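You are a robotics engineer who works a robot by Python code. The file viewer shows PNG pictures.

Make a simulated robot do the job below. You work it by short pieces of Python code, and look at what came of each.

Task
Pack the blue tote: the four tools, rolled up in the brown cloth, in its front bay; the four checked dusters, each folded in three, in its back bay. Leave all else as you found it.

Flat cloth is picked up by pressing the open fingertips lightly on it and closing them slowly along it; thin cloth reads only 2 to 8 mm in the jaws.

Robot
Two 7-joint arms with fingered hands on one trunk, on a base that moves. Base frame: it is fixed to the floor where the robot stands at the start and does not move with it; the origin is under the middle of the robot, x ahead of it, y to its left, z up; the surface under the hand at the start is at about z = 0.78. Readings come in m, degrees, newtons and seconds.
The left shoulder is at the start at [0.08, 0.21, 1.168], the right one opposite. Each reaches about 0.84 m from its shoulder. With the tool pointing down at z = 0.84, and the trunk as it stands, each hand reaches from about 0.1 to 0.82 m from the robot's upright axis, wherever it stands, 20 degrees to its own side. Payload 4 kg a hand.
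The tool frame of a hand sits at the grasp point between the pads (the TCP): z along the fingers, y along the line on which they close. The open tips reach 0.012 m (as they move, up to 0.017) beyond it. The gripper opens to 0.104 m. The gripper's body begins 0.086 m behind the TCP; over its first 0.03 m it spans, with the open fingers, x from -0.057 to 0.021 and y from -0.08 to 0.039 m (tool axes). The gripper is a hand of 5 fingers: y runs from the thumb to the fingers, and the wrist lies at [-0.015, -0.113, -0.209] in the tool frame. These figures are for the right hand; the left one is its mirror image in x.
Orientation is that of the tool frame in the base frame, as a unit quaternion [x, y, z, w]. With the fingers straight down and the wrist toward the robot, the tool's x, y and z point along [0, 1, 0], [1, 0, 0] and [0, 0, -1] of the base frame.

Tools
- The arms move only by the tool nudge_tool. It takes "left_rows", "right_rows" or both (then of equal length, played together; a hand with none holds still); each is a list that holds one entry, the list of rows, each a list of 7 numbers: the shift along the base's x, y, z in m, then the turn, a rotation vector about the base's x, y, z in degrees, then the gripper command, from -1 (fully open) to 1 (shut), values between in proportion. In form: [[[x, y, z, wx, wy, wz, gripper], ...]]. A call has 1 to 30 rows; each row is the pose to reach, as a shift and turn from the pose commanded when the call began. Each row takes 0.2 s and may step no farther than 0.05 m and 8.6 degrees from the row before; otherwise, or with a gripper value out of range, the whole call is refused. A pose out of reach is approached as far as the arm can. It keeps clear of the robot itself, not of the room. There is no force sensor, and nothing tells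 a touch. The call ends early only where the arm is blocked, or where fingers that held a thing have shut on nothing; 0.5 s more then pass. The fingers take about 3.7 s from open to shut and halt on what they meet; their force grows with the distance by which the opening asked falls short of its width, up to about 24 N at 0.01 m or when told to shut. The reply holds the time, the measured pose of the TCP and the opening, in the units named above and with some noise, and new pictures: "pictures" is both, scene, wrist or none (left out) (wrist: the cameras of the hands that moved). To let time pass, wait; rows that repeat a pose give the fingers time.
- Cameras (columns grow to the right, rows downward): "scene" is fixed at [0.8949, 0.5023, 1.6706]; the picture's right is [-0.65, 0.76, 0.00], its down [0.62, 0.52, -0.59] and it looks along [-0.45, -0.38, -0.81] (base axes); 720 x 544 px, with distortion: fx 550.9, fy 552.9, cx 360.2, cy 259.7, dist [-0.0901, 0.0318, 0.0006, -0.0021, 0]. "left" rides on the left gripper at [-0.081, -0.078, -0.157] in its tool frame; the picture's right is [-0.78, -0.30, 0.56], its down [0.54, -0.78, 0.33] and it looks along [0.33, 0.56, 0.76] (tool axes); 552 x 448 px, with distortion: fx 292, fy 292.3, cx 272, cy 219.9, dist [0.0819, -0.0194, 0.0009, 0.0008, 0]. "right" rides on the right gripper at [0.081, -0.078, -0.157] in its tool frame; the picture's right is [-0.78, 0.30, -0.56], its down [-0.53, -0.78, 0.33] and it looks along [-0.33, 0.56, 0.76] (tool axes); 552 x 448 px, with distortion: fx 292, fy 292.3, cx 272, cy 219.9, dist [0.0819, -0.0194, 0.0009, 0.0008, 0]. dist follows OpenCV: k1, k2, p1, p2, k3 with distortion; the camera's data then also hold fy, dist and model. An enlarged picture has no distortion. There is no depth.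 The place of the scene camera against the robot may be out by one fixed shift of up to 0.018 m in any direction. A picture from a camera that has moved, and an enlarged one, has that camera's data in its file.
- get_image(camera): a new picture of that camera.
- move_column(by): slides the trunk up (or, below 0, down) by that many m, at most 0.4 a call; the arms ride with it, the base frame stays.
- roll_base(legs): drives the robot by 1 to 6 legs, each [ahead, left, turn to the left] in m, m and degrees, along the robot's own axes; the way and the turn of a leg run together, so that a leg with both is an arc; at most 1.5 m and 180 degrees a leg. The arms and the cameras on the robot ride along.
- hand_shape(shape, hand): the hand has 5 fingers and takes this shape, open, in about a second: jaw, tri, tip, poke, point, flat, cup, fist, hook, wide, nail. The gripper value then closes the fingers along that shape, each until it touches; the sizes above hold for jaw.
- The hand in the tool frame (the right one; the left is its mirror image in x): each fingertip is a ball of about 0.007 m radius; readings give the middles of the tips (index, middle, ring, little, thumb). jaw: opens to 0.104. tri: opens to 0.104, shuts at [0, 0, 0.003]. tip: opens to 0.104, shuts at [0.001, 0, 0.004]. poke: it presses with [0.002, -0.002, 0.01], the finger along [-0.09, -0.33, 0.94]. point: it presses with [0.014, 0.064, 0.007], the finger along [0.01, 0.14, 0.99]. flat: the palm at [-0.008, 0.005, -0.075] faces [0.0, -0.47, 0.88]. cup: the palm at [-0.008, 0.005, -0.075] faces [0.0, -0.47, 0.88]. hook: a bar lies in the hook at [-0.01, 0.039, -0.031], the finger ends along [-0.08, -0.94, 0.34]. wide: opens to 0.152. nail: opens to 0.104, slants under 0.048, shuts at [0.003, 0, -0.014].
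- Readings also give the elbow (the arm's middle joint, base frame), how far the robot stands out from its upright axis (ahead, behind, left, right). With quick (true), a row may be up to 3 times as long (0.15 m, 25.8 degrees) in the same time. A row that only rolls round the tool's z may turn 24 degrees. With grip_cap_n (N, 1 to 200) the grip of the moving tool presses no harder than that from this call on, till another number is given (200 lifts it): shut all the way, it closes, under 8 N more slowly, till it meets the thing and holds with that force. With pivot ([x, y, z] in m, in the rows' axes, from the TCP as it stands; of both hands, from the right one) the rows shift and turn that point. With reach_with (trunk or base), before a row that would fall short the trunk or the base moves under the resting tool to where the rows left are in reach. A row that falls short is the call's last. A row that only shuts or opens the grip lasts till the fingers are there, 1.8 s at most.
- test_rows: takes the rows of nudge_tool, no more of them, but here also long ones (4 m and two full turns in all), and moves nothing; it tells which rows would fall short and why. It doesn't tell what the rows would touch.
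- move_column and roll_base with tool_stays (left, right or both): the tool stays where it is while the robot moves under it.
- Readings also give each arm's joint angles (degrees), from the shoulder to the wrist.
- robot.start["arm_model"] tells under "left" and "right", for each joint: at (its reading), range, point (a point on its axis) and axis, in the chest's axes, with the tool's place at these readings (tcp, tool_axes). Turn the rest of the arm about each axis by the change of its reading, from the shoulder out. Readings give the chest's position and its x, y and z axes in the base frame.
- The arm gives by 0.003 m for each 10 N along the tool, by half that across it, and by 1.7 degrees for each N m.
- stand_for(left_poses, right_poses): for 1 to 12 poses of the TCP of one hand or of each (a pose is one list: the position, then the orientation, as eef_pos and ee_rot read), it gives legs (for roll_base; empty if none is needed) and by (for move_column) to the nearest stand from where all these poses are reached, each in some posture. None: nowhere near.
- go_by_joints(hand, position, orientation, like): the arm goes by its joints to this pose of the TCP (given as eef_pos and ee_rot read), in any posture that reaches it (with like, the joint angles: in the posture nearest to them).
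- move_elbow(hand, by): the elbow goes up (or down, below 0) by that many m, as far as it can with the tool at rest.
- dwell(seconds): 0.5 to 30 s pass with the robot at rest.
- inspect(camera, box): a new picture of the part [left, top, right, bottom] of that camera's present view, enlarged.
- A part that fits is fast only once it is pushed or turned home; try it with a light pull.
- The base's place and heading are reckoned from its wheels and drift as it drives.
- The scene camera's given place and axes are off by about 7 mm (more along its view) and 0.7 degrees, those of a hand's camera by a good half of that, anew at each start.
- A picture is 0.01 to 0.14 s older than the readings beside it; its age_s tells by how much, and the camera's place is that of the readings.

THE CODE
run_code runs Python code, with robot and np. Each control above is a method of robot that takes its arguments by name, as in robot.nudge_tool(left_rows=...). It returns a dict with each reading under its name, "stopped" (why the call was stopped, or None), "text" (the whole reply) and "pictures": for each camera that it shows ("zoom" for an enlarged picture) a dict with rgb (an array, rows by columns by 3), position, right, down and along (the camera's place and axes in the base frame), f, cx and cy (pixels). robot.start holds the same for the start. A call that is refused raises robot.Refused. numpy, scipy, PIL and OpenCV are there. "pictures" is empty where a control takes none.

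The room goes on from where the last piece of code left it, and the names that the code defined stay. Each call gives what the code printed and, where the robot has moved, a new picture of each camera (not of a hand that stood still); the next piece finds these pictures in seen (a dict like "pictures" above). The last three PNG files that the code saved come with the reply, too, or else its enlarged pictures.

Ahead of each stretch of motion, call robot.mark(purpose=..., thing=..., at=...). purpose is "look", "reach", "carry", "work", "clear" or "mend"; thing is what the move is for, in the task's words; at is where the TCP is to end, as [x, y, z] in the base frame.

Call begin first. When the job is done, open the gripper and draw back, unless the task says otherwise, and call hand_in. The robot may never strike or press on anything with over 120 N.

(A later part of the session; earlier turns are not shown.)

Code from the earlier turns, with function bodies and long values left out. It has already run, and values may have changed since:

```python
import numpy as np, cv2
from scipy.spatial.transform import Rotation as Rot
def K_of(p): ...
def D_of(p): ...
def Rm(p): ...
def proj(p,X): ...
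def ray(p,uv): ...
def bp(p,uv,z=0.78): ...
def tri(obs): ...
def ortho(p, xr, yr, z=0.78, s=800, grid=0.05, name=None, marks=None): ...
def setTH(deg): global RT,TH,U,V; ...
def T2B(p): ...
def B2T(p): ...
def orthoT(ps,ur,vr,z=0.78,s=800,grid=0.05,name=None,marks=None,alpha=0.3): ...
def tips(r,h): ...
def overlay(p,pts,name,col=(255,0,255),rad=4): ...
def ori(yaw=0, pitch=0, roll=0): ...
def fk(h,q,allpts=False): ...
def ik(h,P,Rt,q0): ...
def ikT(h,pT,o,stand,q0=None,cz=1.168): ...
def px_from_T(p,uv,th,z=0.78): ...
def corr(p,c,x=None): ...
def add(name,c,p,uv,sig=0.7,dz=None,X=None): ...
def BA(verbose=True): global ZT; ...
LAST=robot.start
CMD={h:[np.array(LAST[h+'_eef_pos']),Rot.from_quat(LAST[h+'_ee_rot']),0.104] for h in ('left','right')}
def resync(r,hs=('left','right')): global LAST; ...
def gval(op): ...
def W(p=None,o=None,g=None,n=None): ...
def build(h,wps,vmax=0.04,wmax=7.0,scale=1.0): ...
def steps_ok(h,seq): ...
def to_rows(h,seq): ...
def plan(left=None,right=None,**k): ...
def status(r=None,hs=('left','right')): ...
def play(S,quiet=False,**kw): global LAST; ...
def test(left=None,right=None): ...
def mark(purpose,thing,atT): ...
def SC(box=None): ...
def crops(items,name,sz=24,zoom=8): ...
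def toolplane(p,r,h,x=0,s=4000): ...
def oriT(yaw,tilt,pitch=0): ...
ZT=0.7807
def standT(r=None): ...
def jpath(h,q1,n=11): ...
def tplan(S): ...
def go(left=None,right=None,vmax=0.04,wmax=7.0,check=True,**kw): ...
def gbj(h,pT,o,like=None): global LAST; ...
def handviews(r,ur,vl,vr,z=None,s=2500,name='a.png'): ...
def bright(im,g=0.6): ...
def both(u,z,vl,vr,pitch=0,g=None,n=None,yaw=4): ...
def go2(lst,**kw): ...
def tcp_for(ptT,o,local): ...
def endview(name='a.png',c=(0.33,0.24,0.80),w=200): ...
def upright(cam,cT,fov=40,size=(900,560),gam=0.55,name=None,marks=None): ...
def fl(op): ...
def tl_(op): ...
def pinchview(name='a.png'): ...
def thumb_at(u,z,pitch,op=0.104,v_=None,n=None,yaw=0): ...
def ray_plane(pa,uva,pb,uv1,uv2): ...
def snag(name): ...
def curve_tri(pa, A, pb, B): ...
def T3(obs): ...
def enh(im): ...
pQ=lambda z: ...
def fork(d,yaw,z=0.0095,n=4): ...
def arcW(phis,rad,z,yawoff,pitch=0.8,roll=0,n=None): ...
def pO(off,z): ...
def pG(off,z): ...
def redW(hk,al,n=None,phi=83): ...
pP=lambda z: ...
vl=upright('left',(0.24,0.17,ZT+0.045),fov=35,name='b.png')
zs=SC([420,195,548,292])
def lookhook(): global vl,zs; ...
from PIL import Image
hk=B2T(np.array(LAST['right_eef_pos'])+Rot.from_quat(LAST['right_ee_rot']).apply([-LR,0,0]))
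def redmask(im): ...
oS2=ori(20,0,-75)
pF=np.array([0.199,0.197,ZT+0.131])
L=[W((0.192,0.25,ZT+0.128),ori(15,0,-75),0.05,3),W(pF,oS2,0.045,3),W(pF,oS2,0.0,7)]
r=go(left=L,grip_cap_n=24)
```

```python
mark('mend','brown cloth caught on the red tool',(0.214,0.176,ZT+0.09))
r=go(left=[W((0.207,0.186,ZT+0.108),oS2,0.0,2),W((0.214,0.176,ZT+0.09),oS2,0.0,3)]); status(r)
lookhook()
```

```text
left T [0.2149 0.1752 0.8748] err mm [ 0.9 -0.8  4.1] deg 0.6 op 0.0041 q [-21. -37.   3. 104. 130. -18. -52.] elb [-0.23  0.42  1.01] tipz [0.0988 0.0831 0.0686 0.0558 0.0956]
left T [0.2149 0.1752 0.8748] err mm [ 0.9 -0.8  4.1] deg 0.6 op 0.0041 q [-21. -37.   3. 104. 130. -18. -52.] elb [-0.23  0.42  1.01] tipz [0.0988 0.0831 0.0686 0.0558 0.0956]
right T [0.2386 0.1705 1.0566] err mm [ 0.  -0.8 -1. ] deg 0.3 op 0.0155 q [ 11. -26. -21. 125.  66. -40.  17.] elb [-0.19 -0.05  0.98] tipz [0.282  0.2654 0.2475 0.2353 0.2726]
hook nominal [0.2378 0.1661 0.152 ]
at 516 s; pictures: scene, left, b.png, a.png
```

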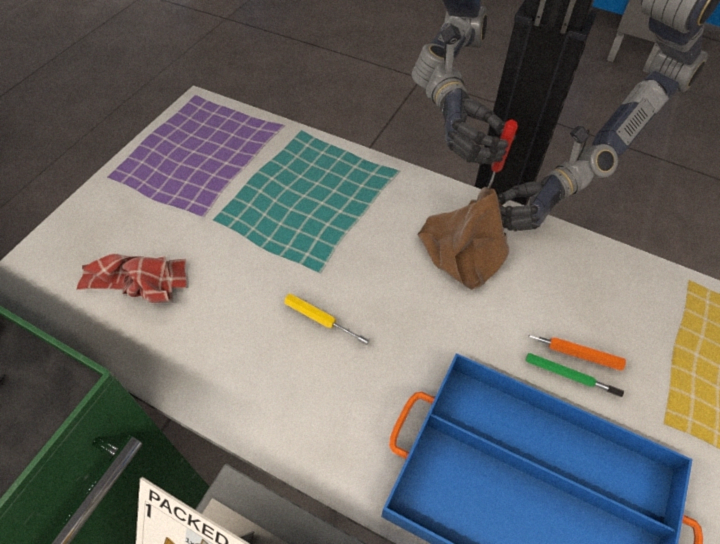

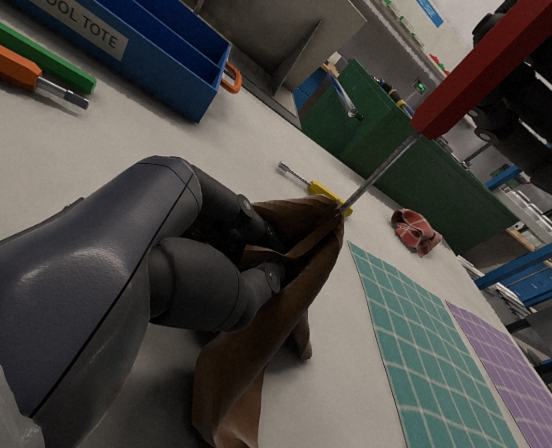

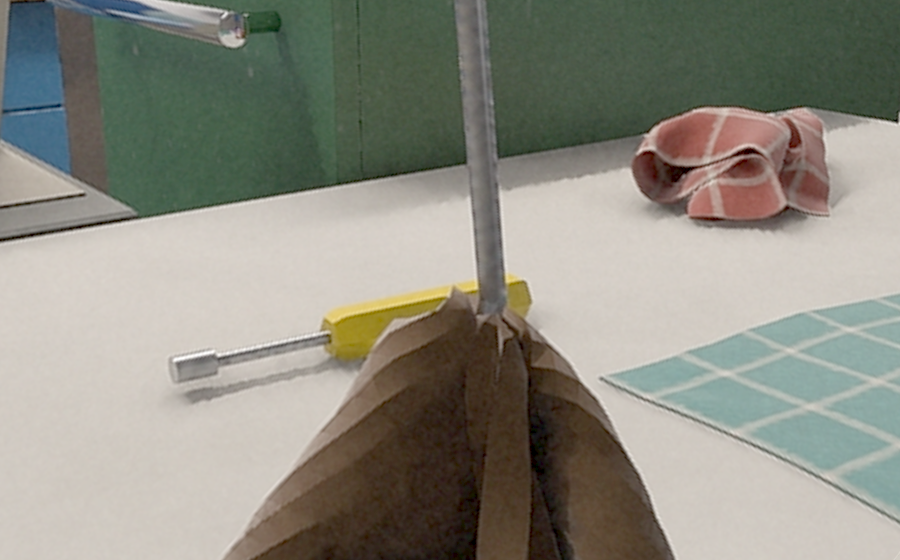

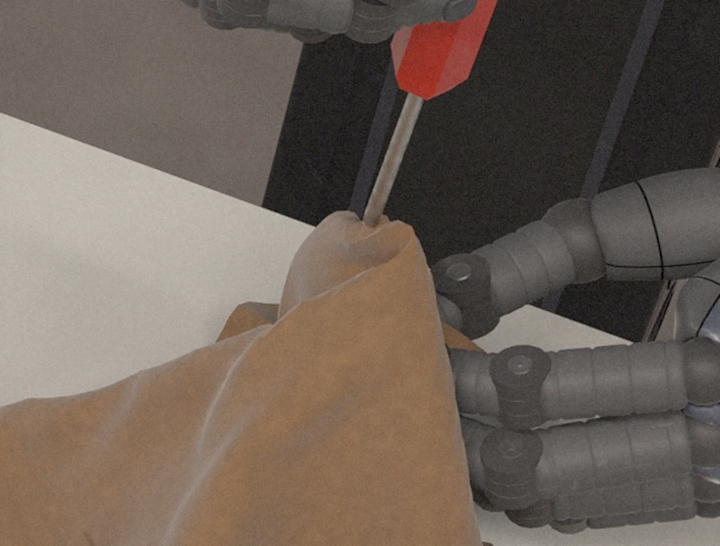

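```python
e=T3([(zs,(372,224)),(vl,(492,312))]); print(e); print(T3([(zs,(416,96)),(vl,(470,0))]))
hk2=e[0]+[0,0,ZT]
v1=upright('left',hk2-[0,0,0.005],fov=18,name='b.png',gam=0.45)
v2=upright('right',hk2,fov=25,name='c.png')
ps=SC(); c=proj(ps,T2B(np.array([hk2])))[0]
z_=SC([int(c[0]-24),int(c[1]-18),int(c[0]+24),int(c[1]+18)]); Image.fromarray(bright(z_['rgb'],0.7)).save('a.png')
```

```text
(array([0.2293, 0.1661, 0.1488]), array([0.0012, 0.0012]))
(array([0.2289, 0.1689, 0.1933]), array([0.0004, 0.0004]))
at 516 s; pictures: b.png, c.png, a.png
```

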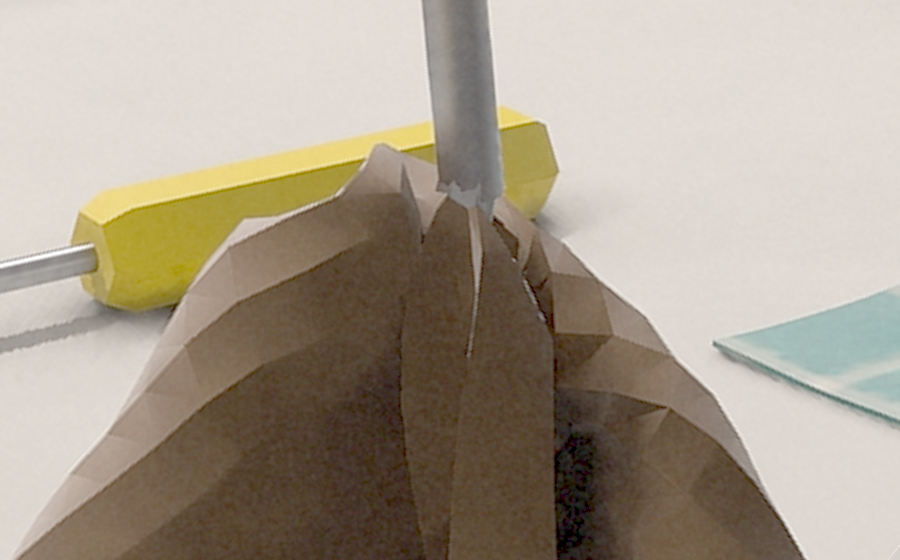

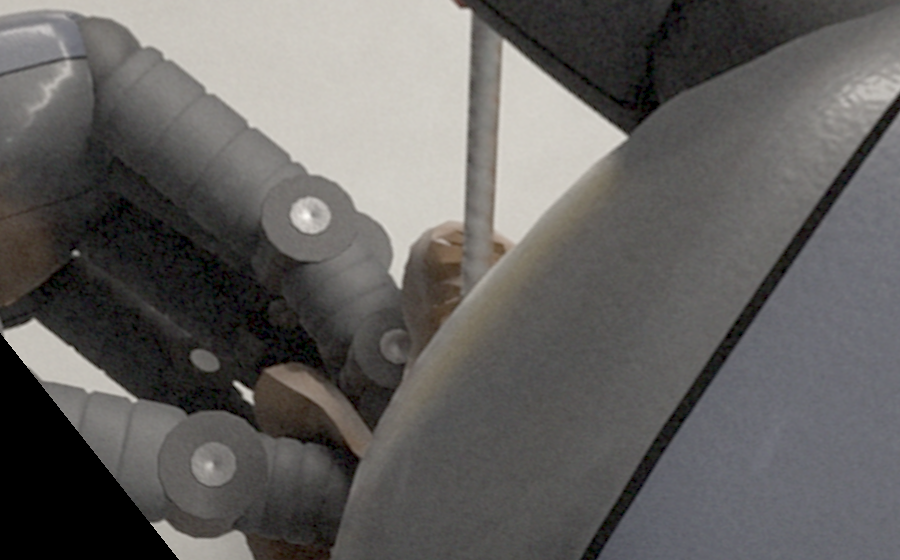

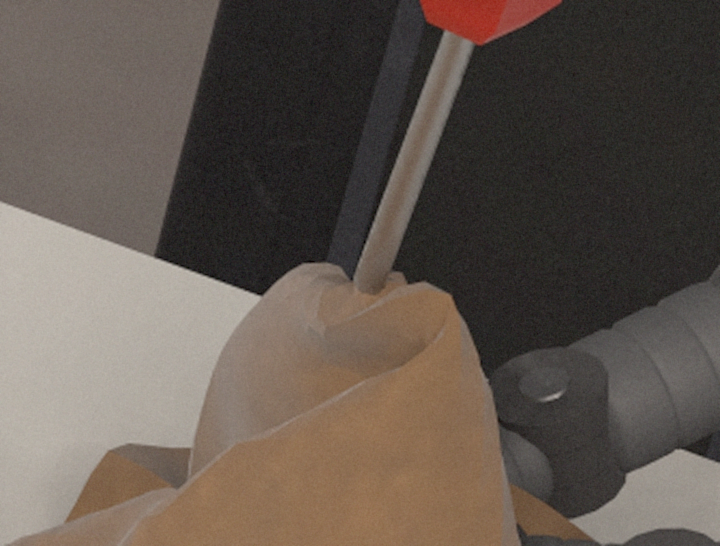

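```python
mark('mend','brown cloth caught on the red tool',(0.218,0.172,ZT+0.076))
pR=B2T(CMD['right'][0]); oR_=CMD['right'][1]
r=go(left=[W((0.214,0.176,ZT+0.09),oS2,0.0,2),W((0.218,0.172,ZT+0.076),oS2,0.0,4)],right=[W(pR,oR_,0.0,6)],grip_cap_n=24); status(r)
lookhook()
```

```text
left T [0.2197 0.171  0.866 ] err mm [ 1.7 -1.   9.3] deg 1.2 op 0.0041 q [-18. -35.   1. 101. 131. -20. -53.] elb [-0.23  0.41  1.  ] tipz [0.0902 0.0744 0.0597 0.0468 0.0874]
right T [0.2387 0.1705 1.054 ] err mm [ 0.1 -0.8 -3.6] deg 0.4 op 0.0141 q [ 11. -26. -20. 125.  66. -40.  16.] elb [-0.19 -0.05  0.98] tipz [0.2774 0.2631 0.2455 0.2308 0.2736]
left T [0.2197 0.171  0.866 ] err mm [ 1.7 -1.   9.3] deg 1.2 op 0.0041 q [-18. -35.   1. 101. 131. -20. -53.] elb [-0.23  0.41  1.  ] tipz [0.0902 0.0744 0.0597 0.0468 0.0874]
right T [0.2387 0.1705 1.054 ] err mm [ 0.1 -0.8 -3.6] deg 0.4 op 0.0141 q [ 11. -26. -20. 125.  66. -40.  16.] elb [-0.19 -0.05  0.98] tipz [0.2774 0.2631 0.2455 0.2308 0.2736]
hook nominal [0.2378 0.1656 0.1494]
at 518 s; pictures: scene, left, b.png, a.png
```

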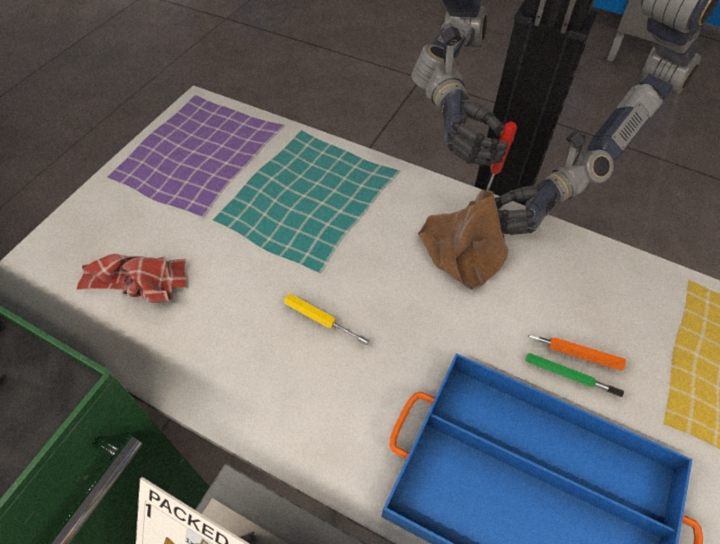

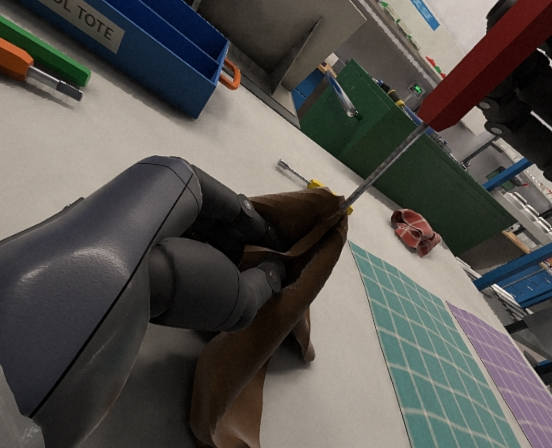

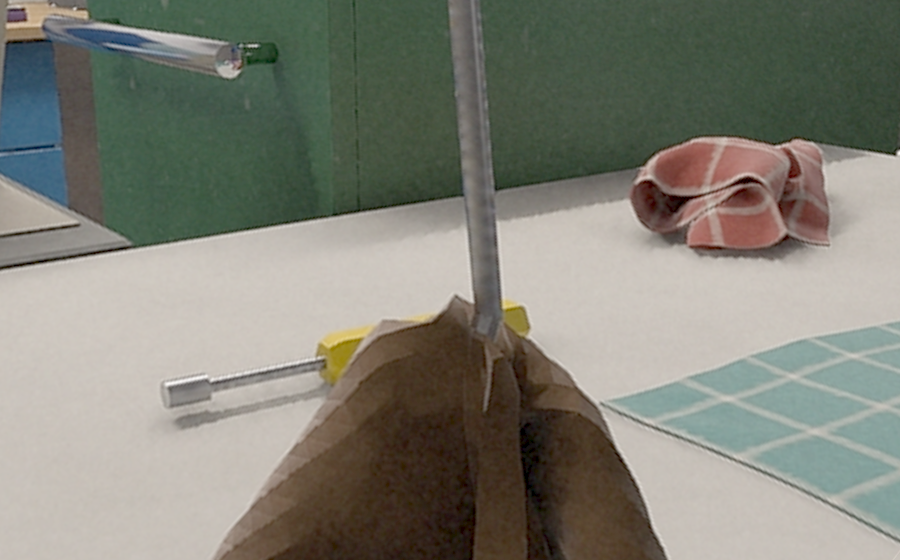

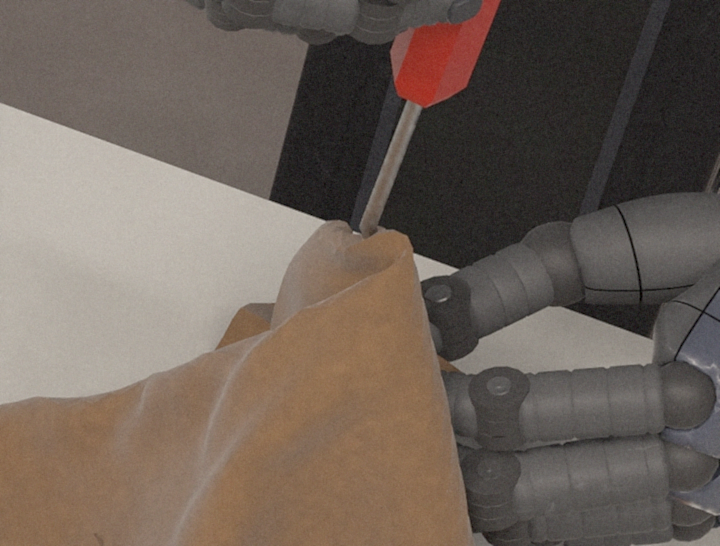

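```python
e=T3([(zs,(366,234)),(vl,(486,335))]); print(e)
hk2=e[0]+[0,0,ZT]
v1=upright('left',hk2-[0,0,0.002],fov=14,name='b.png',gam=0.45)
```

```text
(array([0.2311, 0.1648, 0.1426]), array([0.0005, 0.0005]))
at 518 s; pictures: b.png
```

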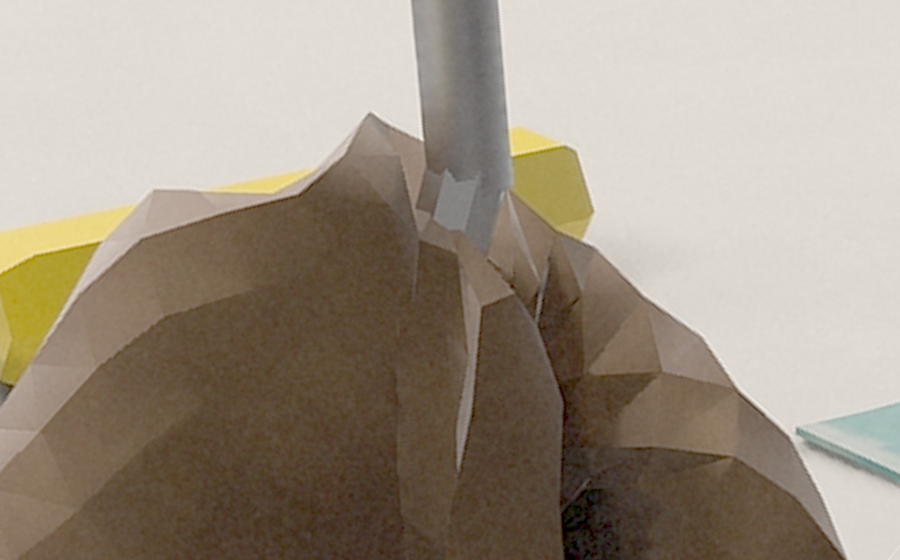

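```python
ps=SC(); c=proj(ps,T2B(np.array([hk2])))[0]
z_=SC([int(c[0]-16),int(c[1]-12),int(c[0]+16),int(c[1]+12)])
im=bright(z_['rgb'],0.7).copy()
def epi(v,px,z,im,col):
    o=np.array(v['position']); d=ray(v,px) if False else None
    a=np.array(v['along'])+(px[0]-v['cx'])/v['f']*np.array(v['right'])+(px[1]-v['cy'])/v['f']*np.array(v['down'])
    X=o+np.linspace(0.15,0.26,12)[:,None]*a
    uv=proj(z,X)
    for i in range(len(uv)-1): cv2.line(im,tuple(uv[i].astype(int)),tuple(uv[i+1].astype(int)),col,1)
epi(v1,(370,115),z_,im,(255,0,255)); epi(v1,(465,185),z_,im,(0,255,255))
Image.fromarray(im).save('a.png'); print(B2T(np.array(v1['position'])))
```

```text
[0.1027 0.2641 0.979 ]
at 518 s; pictures: a.png
```

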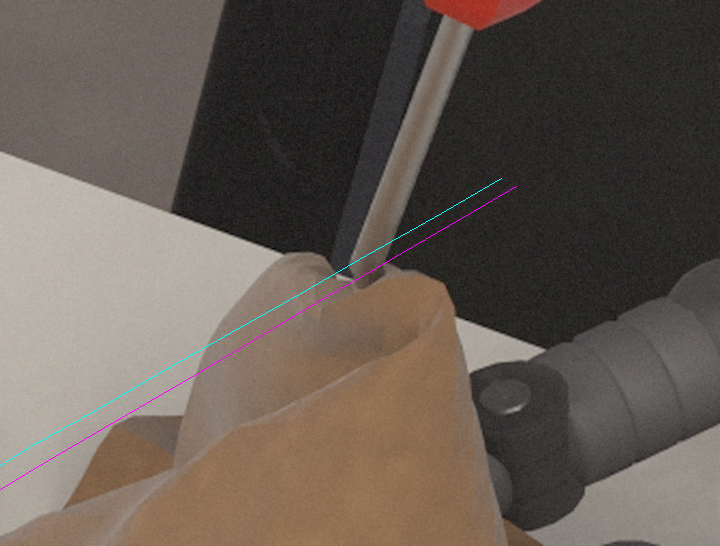

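```python
HE=np.array([0.231,0.165,ZT+0.147]); bdir=np.array([-0.25,0.968,0])
def arcL(ang,rad,roll,n,yaw=15):
    a=np.radians(ang); return W(HE+rad*(np.sin(a)*bdir+np.array([0,0,-np.cos(a)])),ori(yaw,0,roll),0.0,n)
L=[arcL(15,0.048,-75,2,20),arcL(50,0.047,-78,2),arcL(90,0.046,-84,2),arcL(125,0.044,-90,2),arcL(148,0.042,-92,2)]
mark('mend','brown cloth caught on the red tool',L[-1]['p'])
r=go(left=L); status(r)
lookhook()
```

```text
left T [0.2246 0.1865 0.9623] err mm [-0.8 -0.1 -1. ] deg 0.3 op 0.0041 q [-28. -37.  13. 109. 136. -29. -40.] elb [-0.22  0.44  1.01] tipz [0.1867 0.171  0.1556 0.1386 0.1831]
left T [0.2246 0.1865 0.9623] err mm [-0.8 -0.1 -1. ] deg 0.3 op 0.0041 q [-28. -37.  13. 109. 136. -29. -40.] elb [-0.22  0.44  1.01] tipz [0.1867 0.171  0.1556 0.1386 0.1831]
right T [0.239  0.1701 1.0593] err mm [ 0.5 -1.2  1.7] deg 0.3 op 0.0137 q [ 11. -26. -21. 125.  66. -40.  17.] elb [-0.19 -0.05  0.98] tipz [0.2859 0.2671 0.2508 0.2361 0.2823]
hook nominal [0.2386 0.1658 0.1547]
at 522 s; pictures: scene, right, left, b.png, a.png
```

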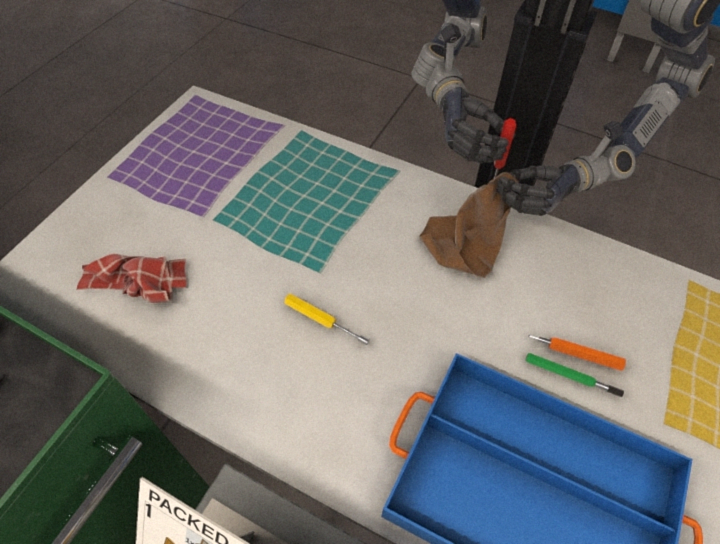

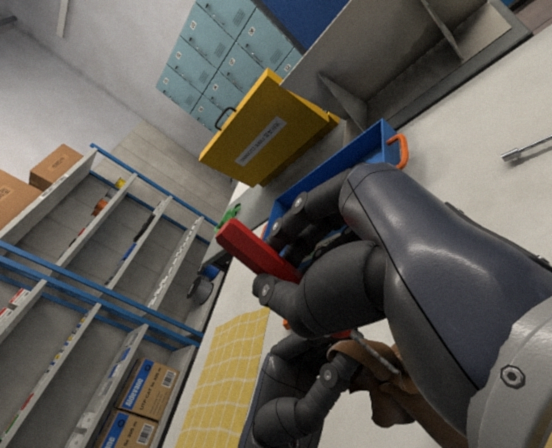

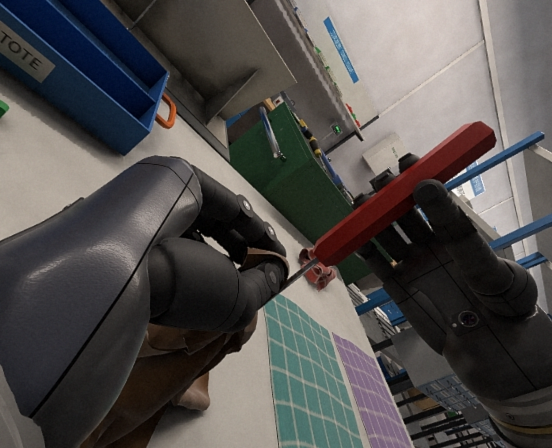

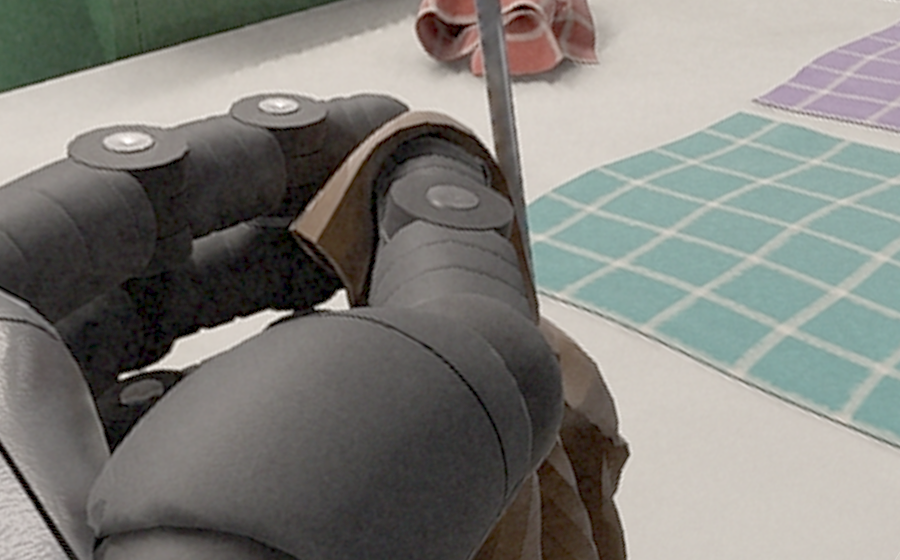

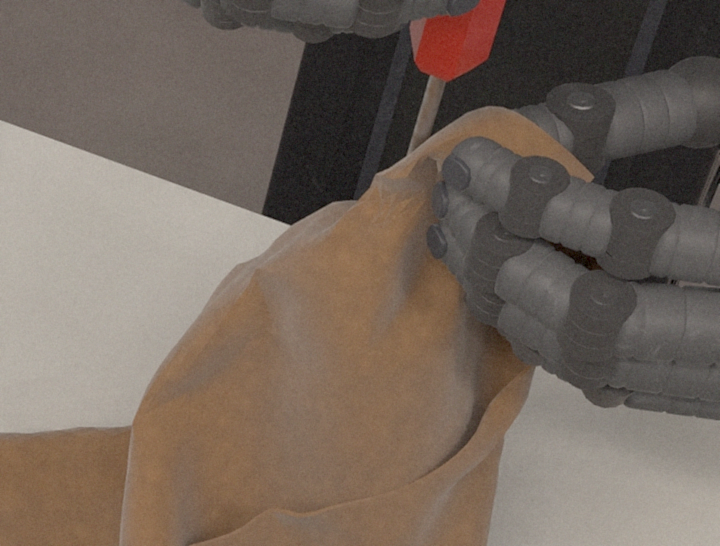

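```python
p=B2T(CMD['left'][0])+[0,-0.001,0.011]
r=go(left=[W(p,CMD['left'][1],0.0,4)]); status(r)
lookhook()
v2=upright('right',HE+[0,0.01,0.012],fov=30,name='c.png')
```

```text
left T [0.2242 0.1859 0.9723] err mm [-1.3  0.4 -2. ] deg 0.4 op 0.0041 q [-31. -38.  14. 111. 137. -27. -40.] elb [-0.22  0.45  1.01] tipz [0.1967 0.1809 0.1656 0.1487 0.1917]
left T [0.2242 0.1859 0.9723] err mm [-1.3  0.4 -2. ] deg 0.4 op 0.0041 q [-31. -38.  14. 111. 137. -27. -40.] elb [-0.22  0.45  1.01] tipz [0.1967 0.1809 0.1656 0.1487 0.1917]
right T [0.2391 0.17   1.0623] err mm [ 0.5 -1.3  4.7] deg 0.5 op 0.0137 q [ 11. -26. -21. 126.  65. -40.  18.] elb [-0.19 -0.05  0.98] tipz [0.2858 0.2711 0.2538 0.239  0.2847]
hook nominal [0.2389 0.1662 0.1577]
at 524 s; pictures: scene, left, b.png, a.png, c.png
```

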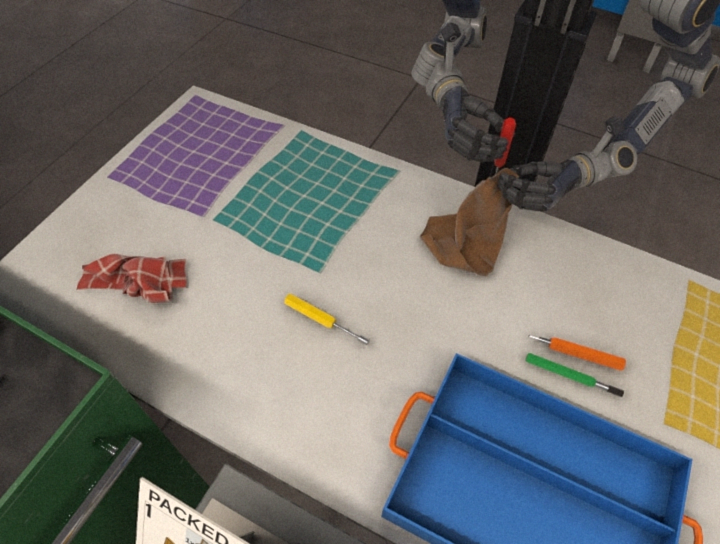

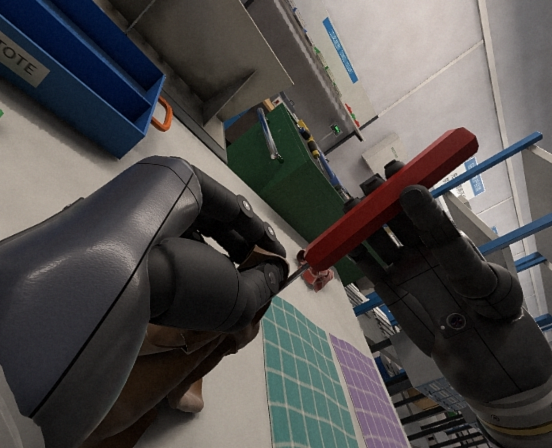

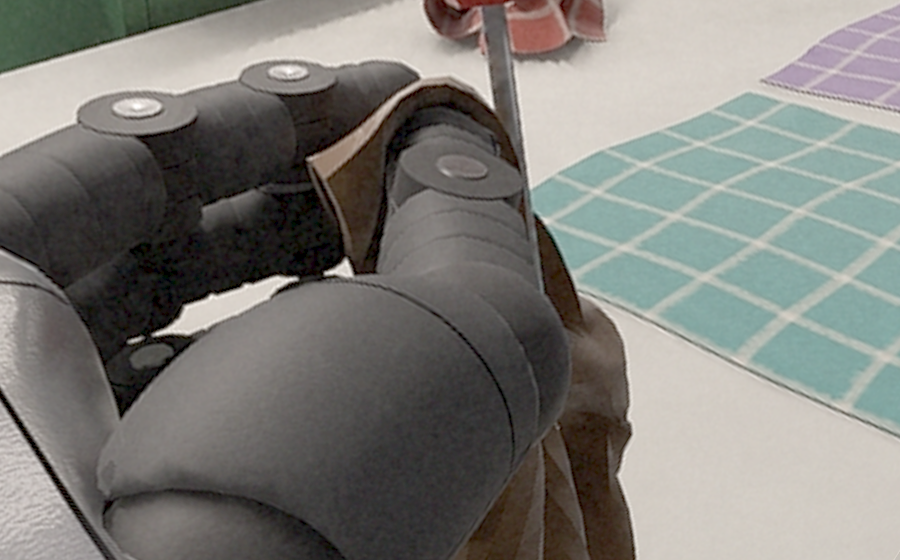

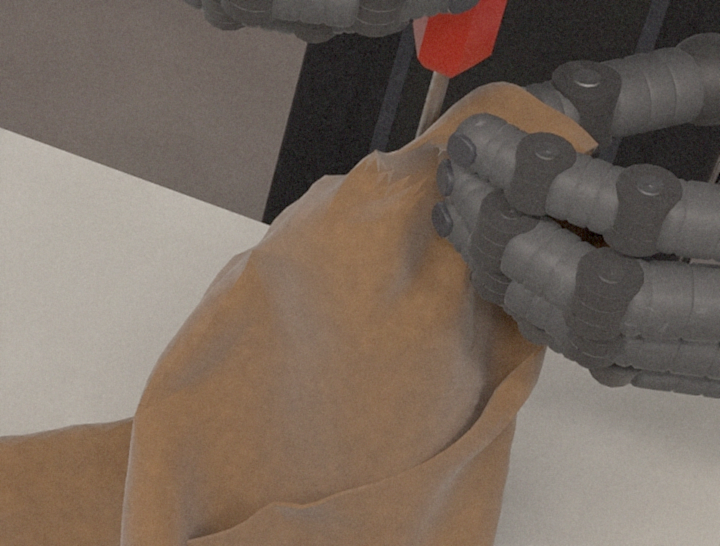

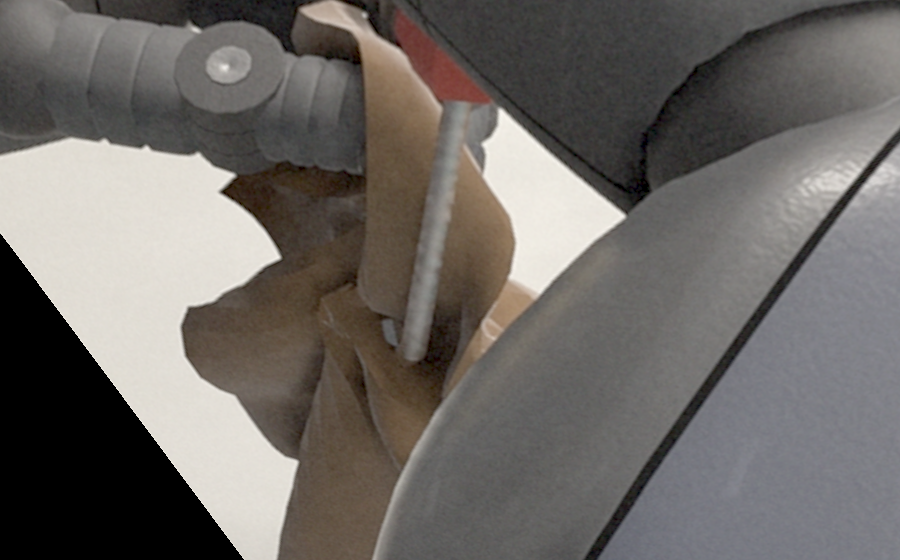

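```python
o_=np.array(v2['position']); a=np.array(v2['along'])+(402-v2['cx'])/v2['f']*np.array(v2['right'])+(345-v2['cy'])/v2['f']*np.array(v2['down'])
t=(ZT+0.153-o_[2])/a[2]; X=B2T(o_+t*a); print(X-[0,0,ZT],B2T(o_)-[0,0,ZT])
v3=upright('right',X,fov=10,name='c.png',gam=0.5)
```

```text
[0.2196 0.1718 0.153 ] [0.1351 0.0258 0.3692]
at 524 s; pictures: c.png
```

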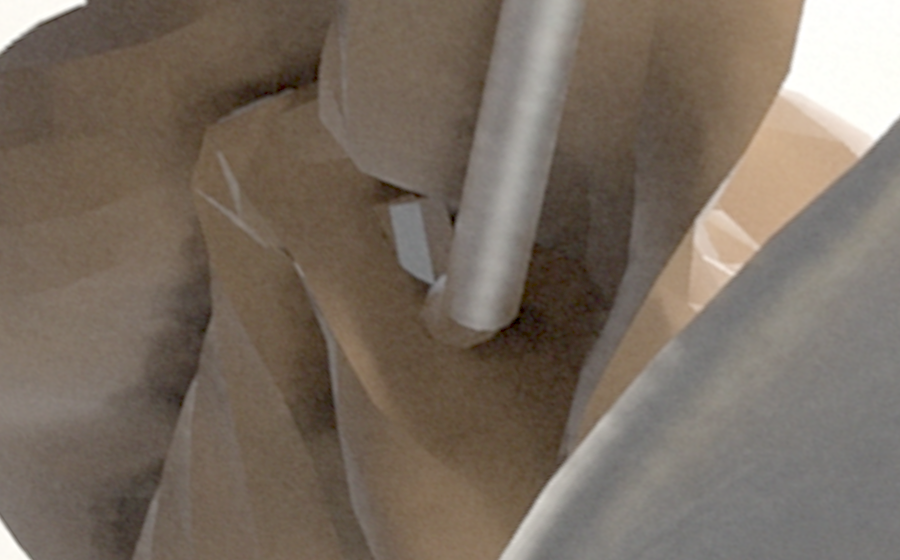

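```python
pR0=B2T(CMD['right'][0]); oR0=CMD['right'][1]
ax0=np.array([0.2215,0.1715,ZT+0.150]); axd=np.array([0.012,0.001,0.127]); axd/=np.linalg.norm(axd)
def twist(deg,n=None,dz=0):
    RT_=Rot.from_rotvec(np.radians(deg)*axd); RB=Rot.from_rotvec(np.radians(deg)*T2B(axd))
    return W(ax0+RT_.apply(pR0-ax0)+[0,0,dz],RB*oR0,0.0,n)
for dg in (45,-50): print(dg,tplan(plan(None,[twist(dg/2,4),twist(dg,4)])))
mark('mend','brown cloth caught on the red tool',twist(45)['p'])
r=go(right=[twist(22,4),twist(45,4)]); status(r)
lookhook()
v2=upright('right',ax0+[0,0,0.005],fov=16,name='c.png')
```

```text
45 True
-50 True
right T [0.2382 0.1737 1.0589] err mm [ 0.3 -1.5  1.2] deg 0.3 op 0.0137 q [ 10.  10. -13.  95.  93. -86.  16.] elb [-0.01 -0.08  0.94] tipz [0.2854 0.2675 0.2504 0.2349 0.2809]
left T [0.2253 0.1857 0.9736] err mm [-0.1  0.1 -0.7] deg 0.3 op 0.0041 q [-31. -38.  14. 111. 137. -27. -40.] elb [-0.22  0.45  1.01] tipz [0.1987 0.1823 0.1669 0.1499 0.192 ]
right T [0.2382 0.1737 1.0589] err mm [ 0.3 -1.5  1.2] deg 0.3 op 0.0137 q [ 10.  10. -13.  95.  93. -86.  16.] elb [-0.01 -0.08  0.94] tipz [0.2854 0.2675 0.2504 0.2349 0.2809]
hook nominal [0.2363 0.1778 0.1543]
at 529 s; pictures: scene, right, b.png, a.png, c.png
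```

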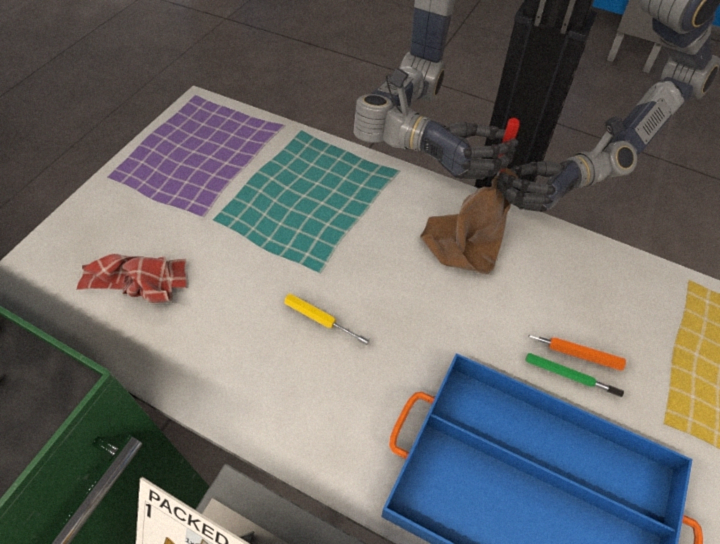

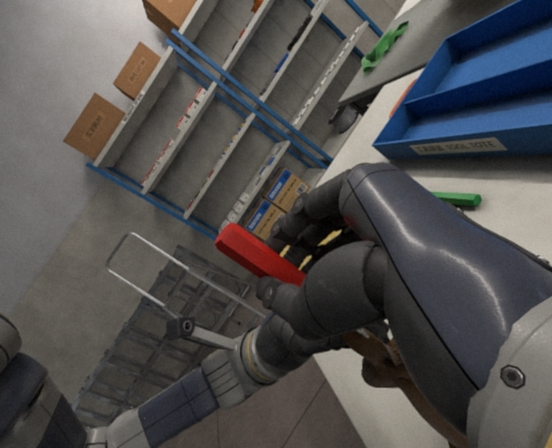

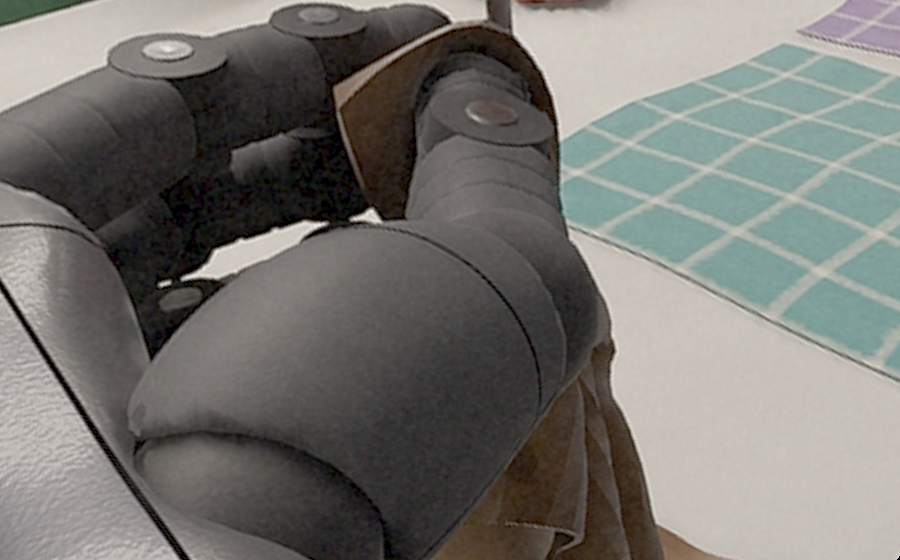

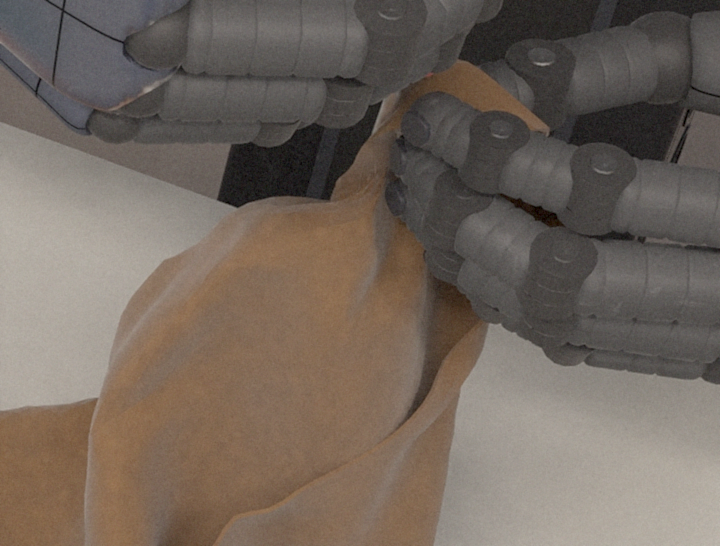

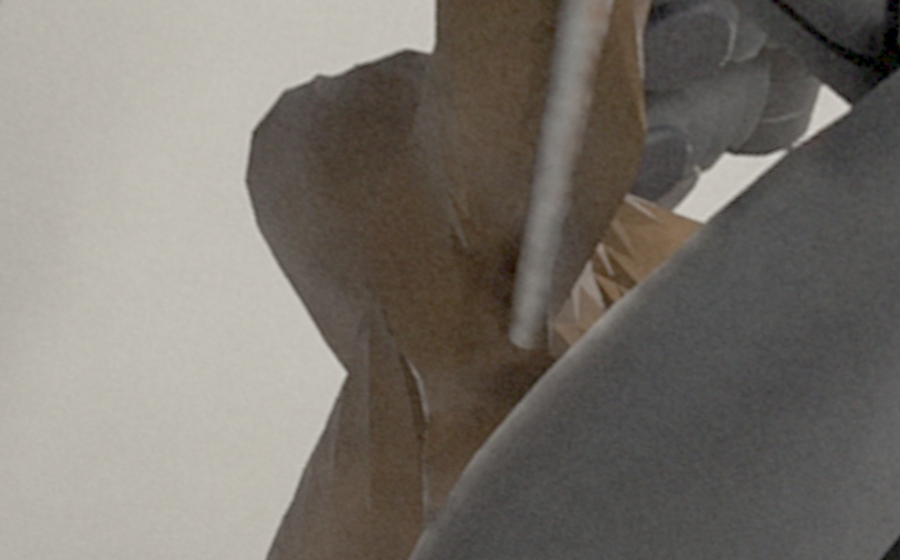

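```python
def rayz(v,px,z):
    o_=np.array(v['position']); a=np.array(v['along'])+(px[0]-v['cx'])/v['f']*np.array(v['right'])+(px[1]-v['cy'])/v['f']*np.array(v['down'])
    return B2T(o_+(z-o_[2])/a[2]*a)
X=rayz(v2,(525,330),ZT+0.153); print(X-[0,0,ZT],B2T(np.array(v2['position']))-[0,0,ZT])
v3=upright('right',X,fov=9,name='c.png',gam=0.4)
```

```text
[0.2286 0.1694 0.153 ] [ 0.2696 -0.0056  0.3553]
at 533 s; pictures: c.png
```

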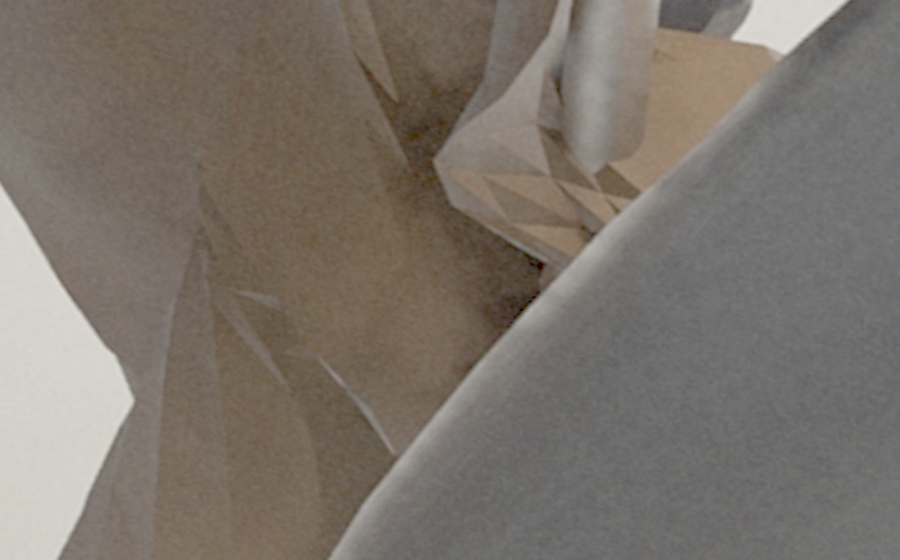

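```python
r=robot.get_image(camera='right')
print({k:v for k,v in r.items() if k not in('pictures','text')}.keys())
v3=upright('right',X+[0,0,0.01],fov=22,name='c.png',gam=0.45)
ps=SC(); c=proj(ps,T2B(np.array([X])))[0]
zs=SC([int(c[0]-48),int(c[1]-30),int(c[0]+48),int(c[1]+42)]); Image.fromarray(bright(zs['rgb'],0.7)).save('a.png')
```

```text
dict_keys(['stopped', 'taken'])
at 538 s; pictures: c.png, a.png
```

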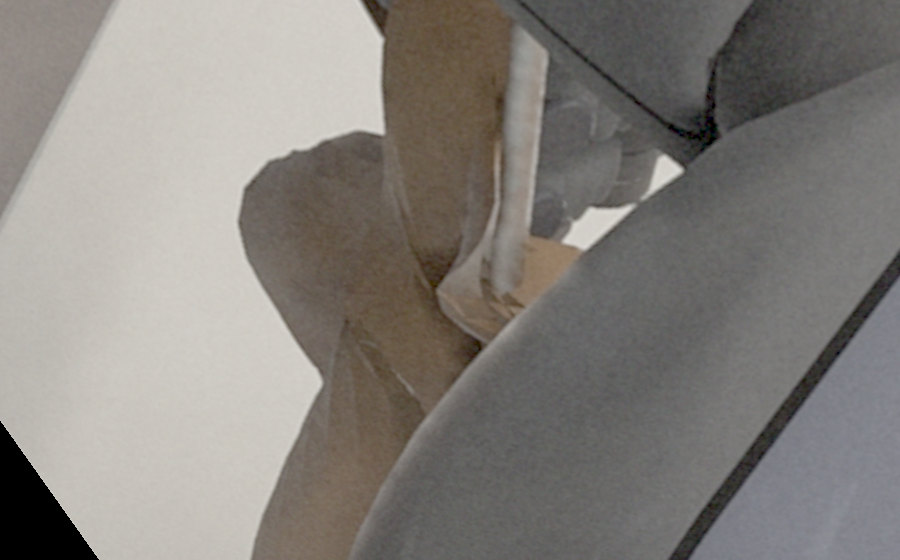

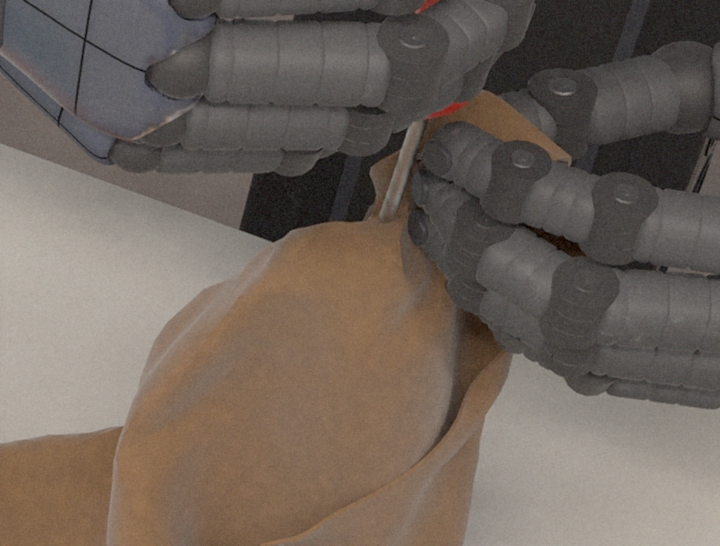

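```python
pL=B2T(CMD['left'][0]); oL_=CMD['left'][1]
mark('mend','brown cloth caught on the red tool',twist(-35)['p'])
r=go(left=[W(pL+[-0.002,0.003,0.005],oL_,0.0,4),W(pL+[-0.002,0.005,0.009],oL_,0.0,4),W(pL+[-0.002,0.006,0.012],oL_,0.0,6)],right=[twist(22,4),twist(0,4),twist(-35,6)]); status(r)
v3=upright('right',ax0+[0,0,0.012],fov=20,name='c.png',gam=0.45)
ps=SC(); c=proj(ps,T2B(np.array([ax0])))[0]
zs=SC([int(c[0]-48),int(c[1]-40),int(c[0]+48),int(c[1]+32)]); Image.fromarray(bright(zs['rgb'],0.7)).save('a.png')
```

```text
left T [0.2233 0.1917 0.9845] err mm [-0.1  0.1 -1.8] deg 0.3 op 0.0033 q [-32. -39.  16. 113. 136. -26. -37.] elb [-0.22  0.45  1.02] tipz [0.2128 0.1932 0.1778 0.1609 0.2028]
right T [0.2378 0.1672 1.0617] err mm [ 0.9 -1.4  3.9] deg 0.6 op 0.0133 q [  58.   25. -142.  124.  110.   81.  -17.] elb [ 0.02 -0.2   0.97] tipz [0.2879 0.2709 0.2543 0.2393 0.2844]
left T [0.2233 0.1917 0.9845] err mm [-0.1  0.1 -1.8] deg 0.3 op 0.0033 q [-32. -39.  16. 113. 136. -26. -37.] elb [-0.22  0.45  1.02] tipz [0.2128 0.1932 0.1778 0.1609 0.2028]
right T [0.2378 0.1672 1.0617] err mm [ 0.9 -1.4  3.9] deg 0.6 op 0.0133 q [  58.   25. -142.  124.  110.   81.  -17.] elb [ 0.02 -0.2   0.97] tipz [0.2879 0.2709 0.2543 0.2393 0.2844]
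at 546 s; pictures: scene, right, left, c.png, a.png
```

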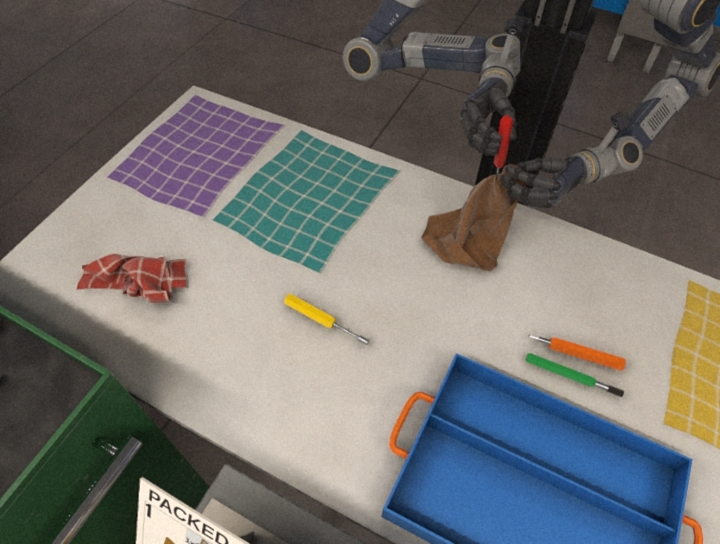

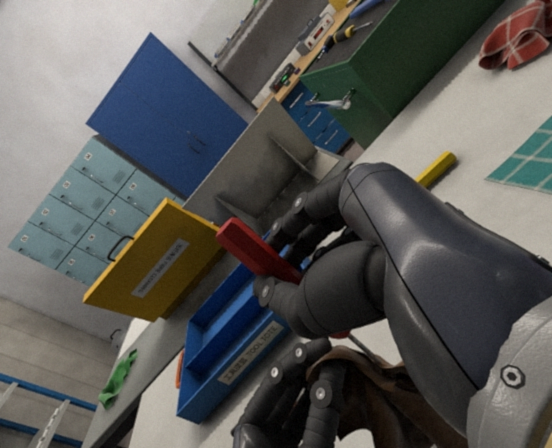

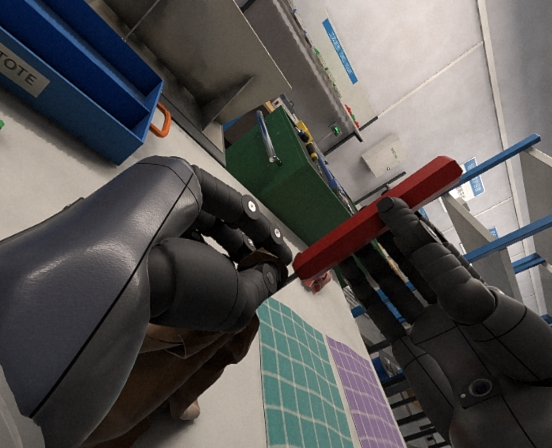

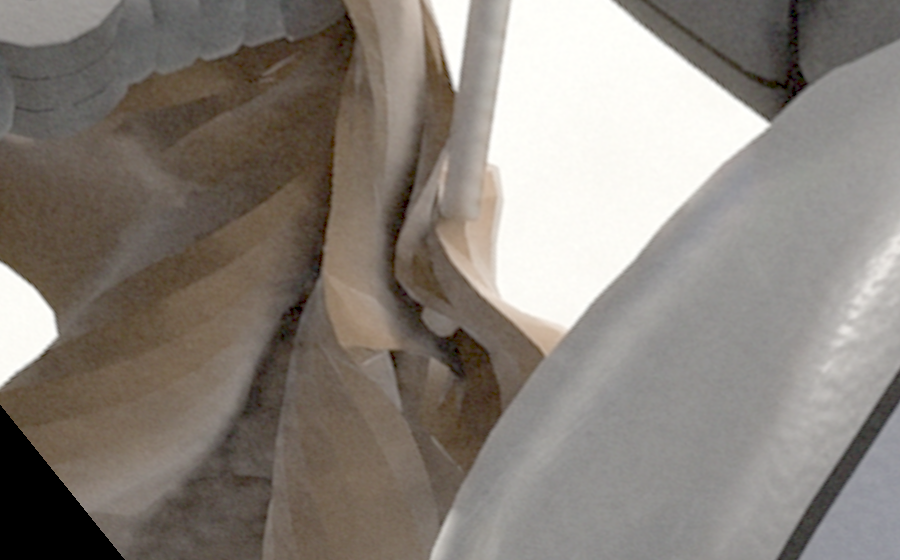

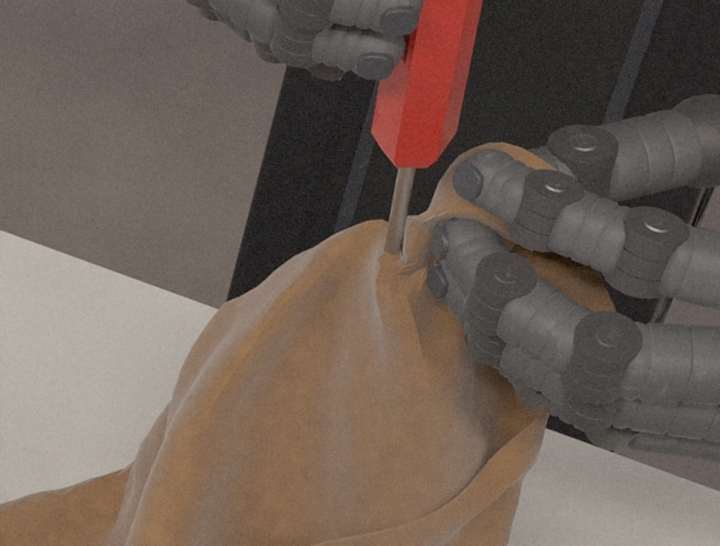

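```python
def line3(obsA,obsB):
    # 3D line from two image lines: each obs=(view,p1,p2)
    N=[];O=[]
    for v,p1,p2 in (obsA,obsB):
        d=[np.array(v['along'])+(p[0]-v['cx'])/v['f']*np.array(v['right'])+(p[1]-v['cy'])/v['f']*np.array(v['down']) for p in (p1,p2)]
        N.append(np.cross(*d)); O.append(np.array(v['position']))
    return N,O
N,O=line3((zs,(407,170),(394,253)),(v3,(490,0),(460,215)))
a=np.array(v3['along'])+(440-v3['cx'])/v3['f']*np.array(v3['right'])+(325-v3['cy'])/v3['f']*np.array(v3['down'])
t=np.dot(N[0],O[0]-O[1])/np.dot(N[0],a); HE=B2T(O[1]+t*a); print(HE-[0,0,ZT], np.linalg.norm(HE-B2T(np.array(LAST['left_eef_pos']))))
d=np.cross(*N); d=B2T(d/np.linalg.norm(d)); print(d)
```

```text
[ 0.397   0.2435 -0.1047] 0.35778313975730935
[ 0.2989  0.163  -0.9402]
at 546 s; pictures: none, as the robot has not moved
```

```python
pl_=corr(seen['left'],'left') if 'left' in seen else corr(robot.get_image(camera='left')['pictures']['left'],'left')
ps=SC()
hb=T3([(zs,(412,164)),(pl_,(298,272))]); print(hb)
z9=SC([480,100,540,145]); Image.fromarray(z9['rgb']).save('a.png')
print(rayz(v3,(440,325),ZT+hb[0][2]-0.056)-[0,0,ZT])
```

```text
(array([0.2296, 0.1729, 0.2115]), array([0.0023, 0.0023]))
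[0.2201 0.1721 0.1555]
at 549 s; pictures: a.png
```

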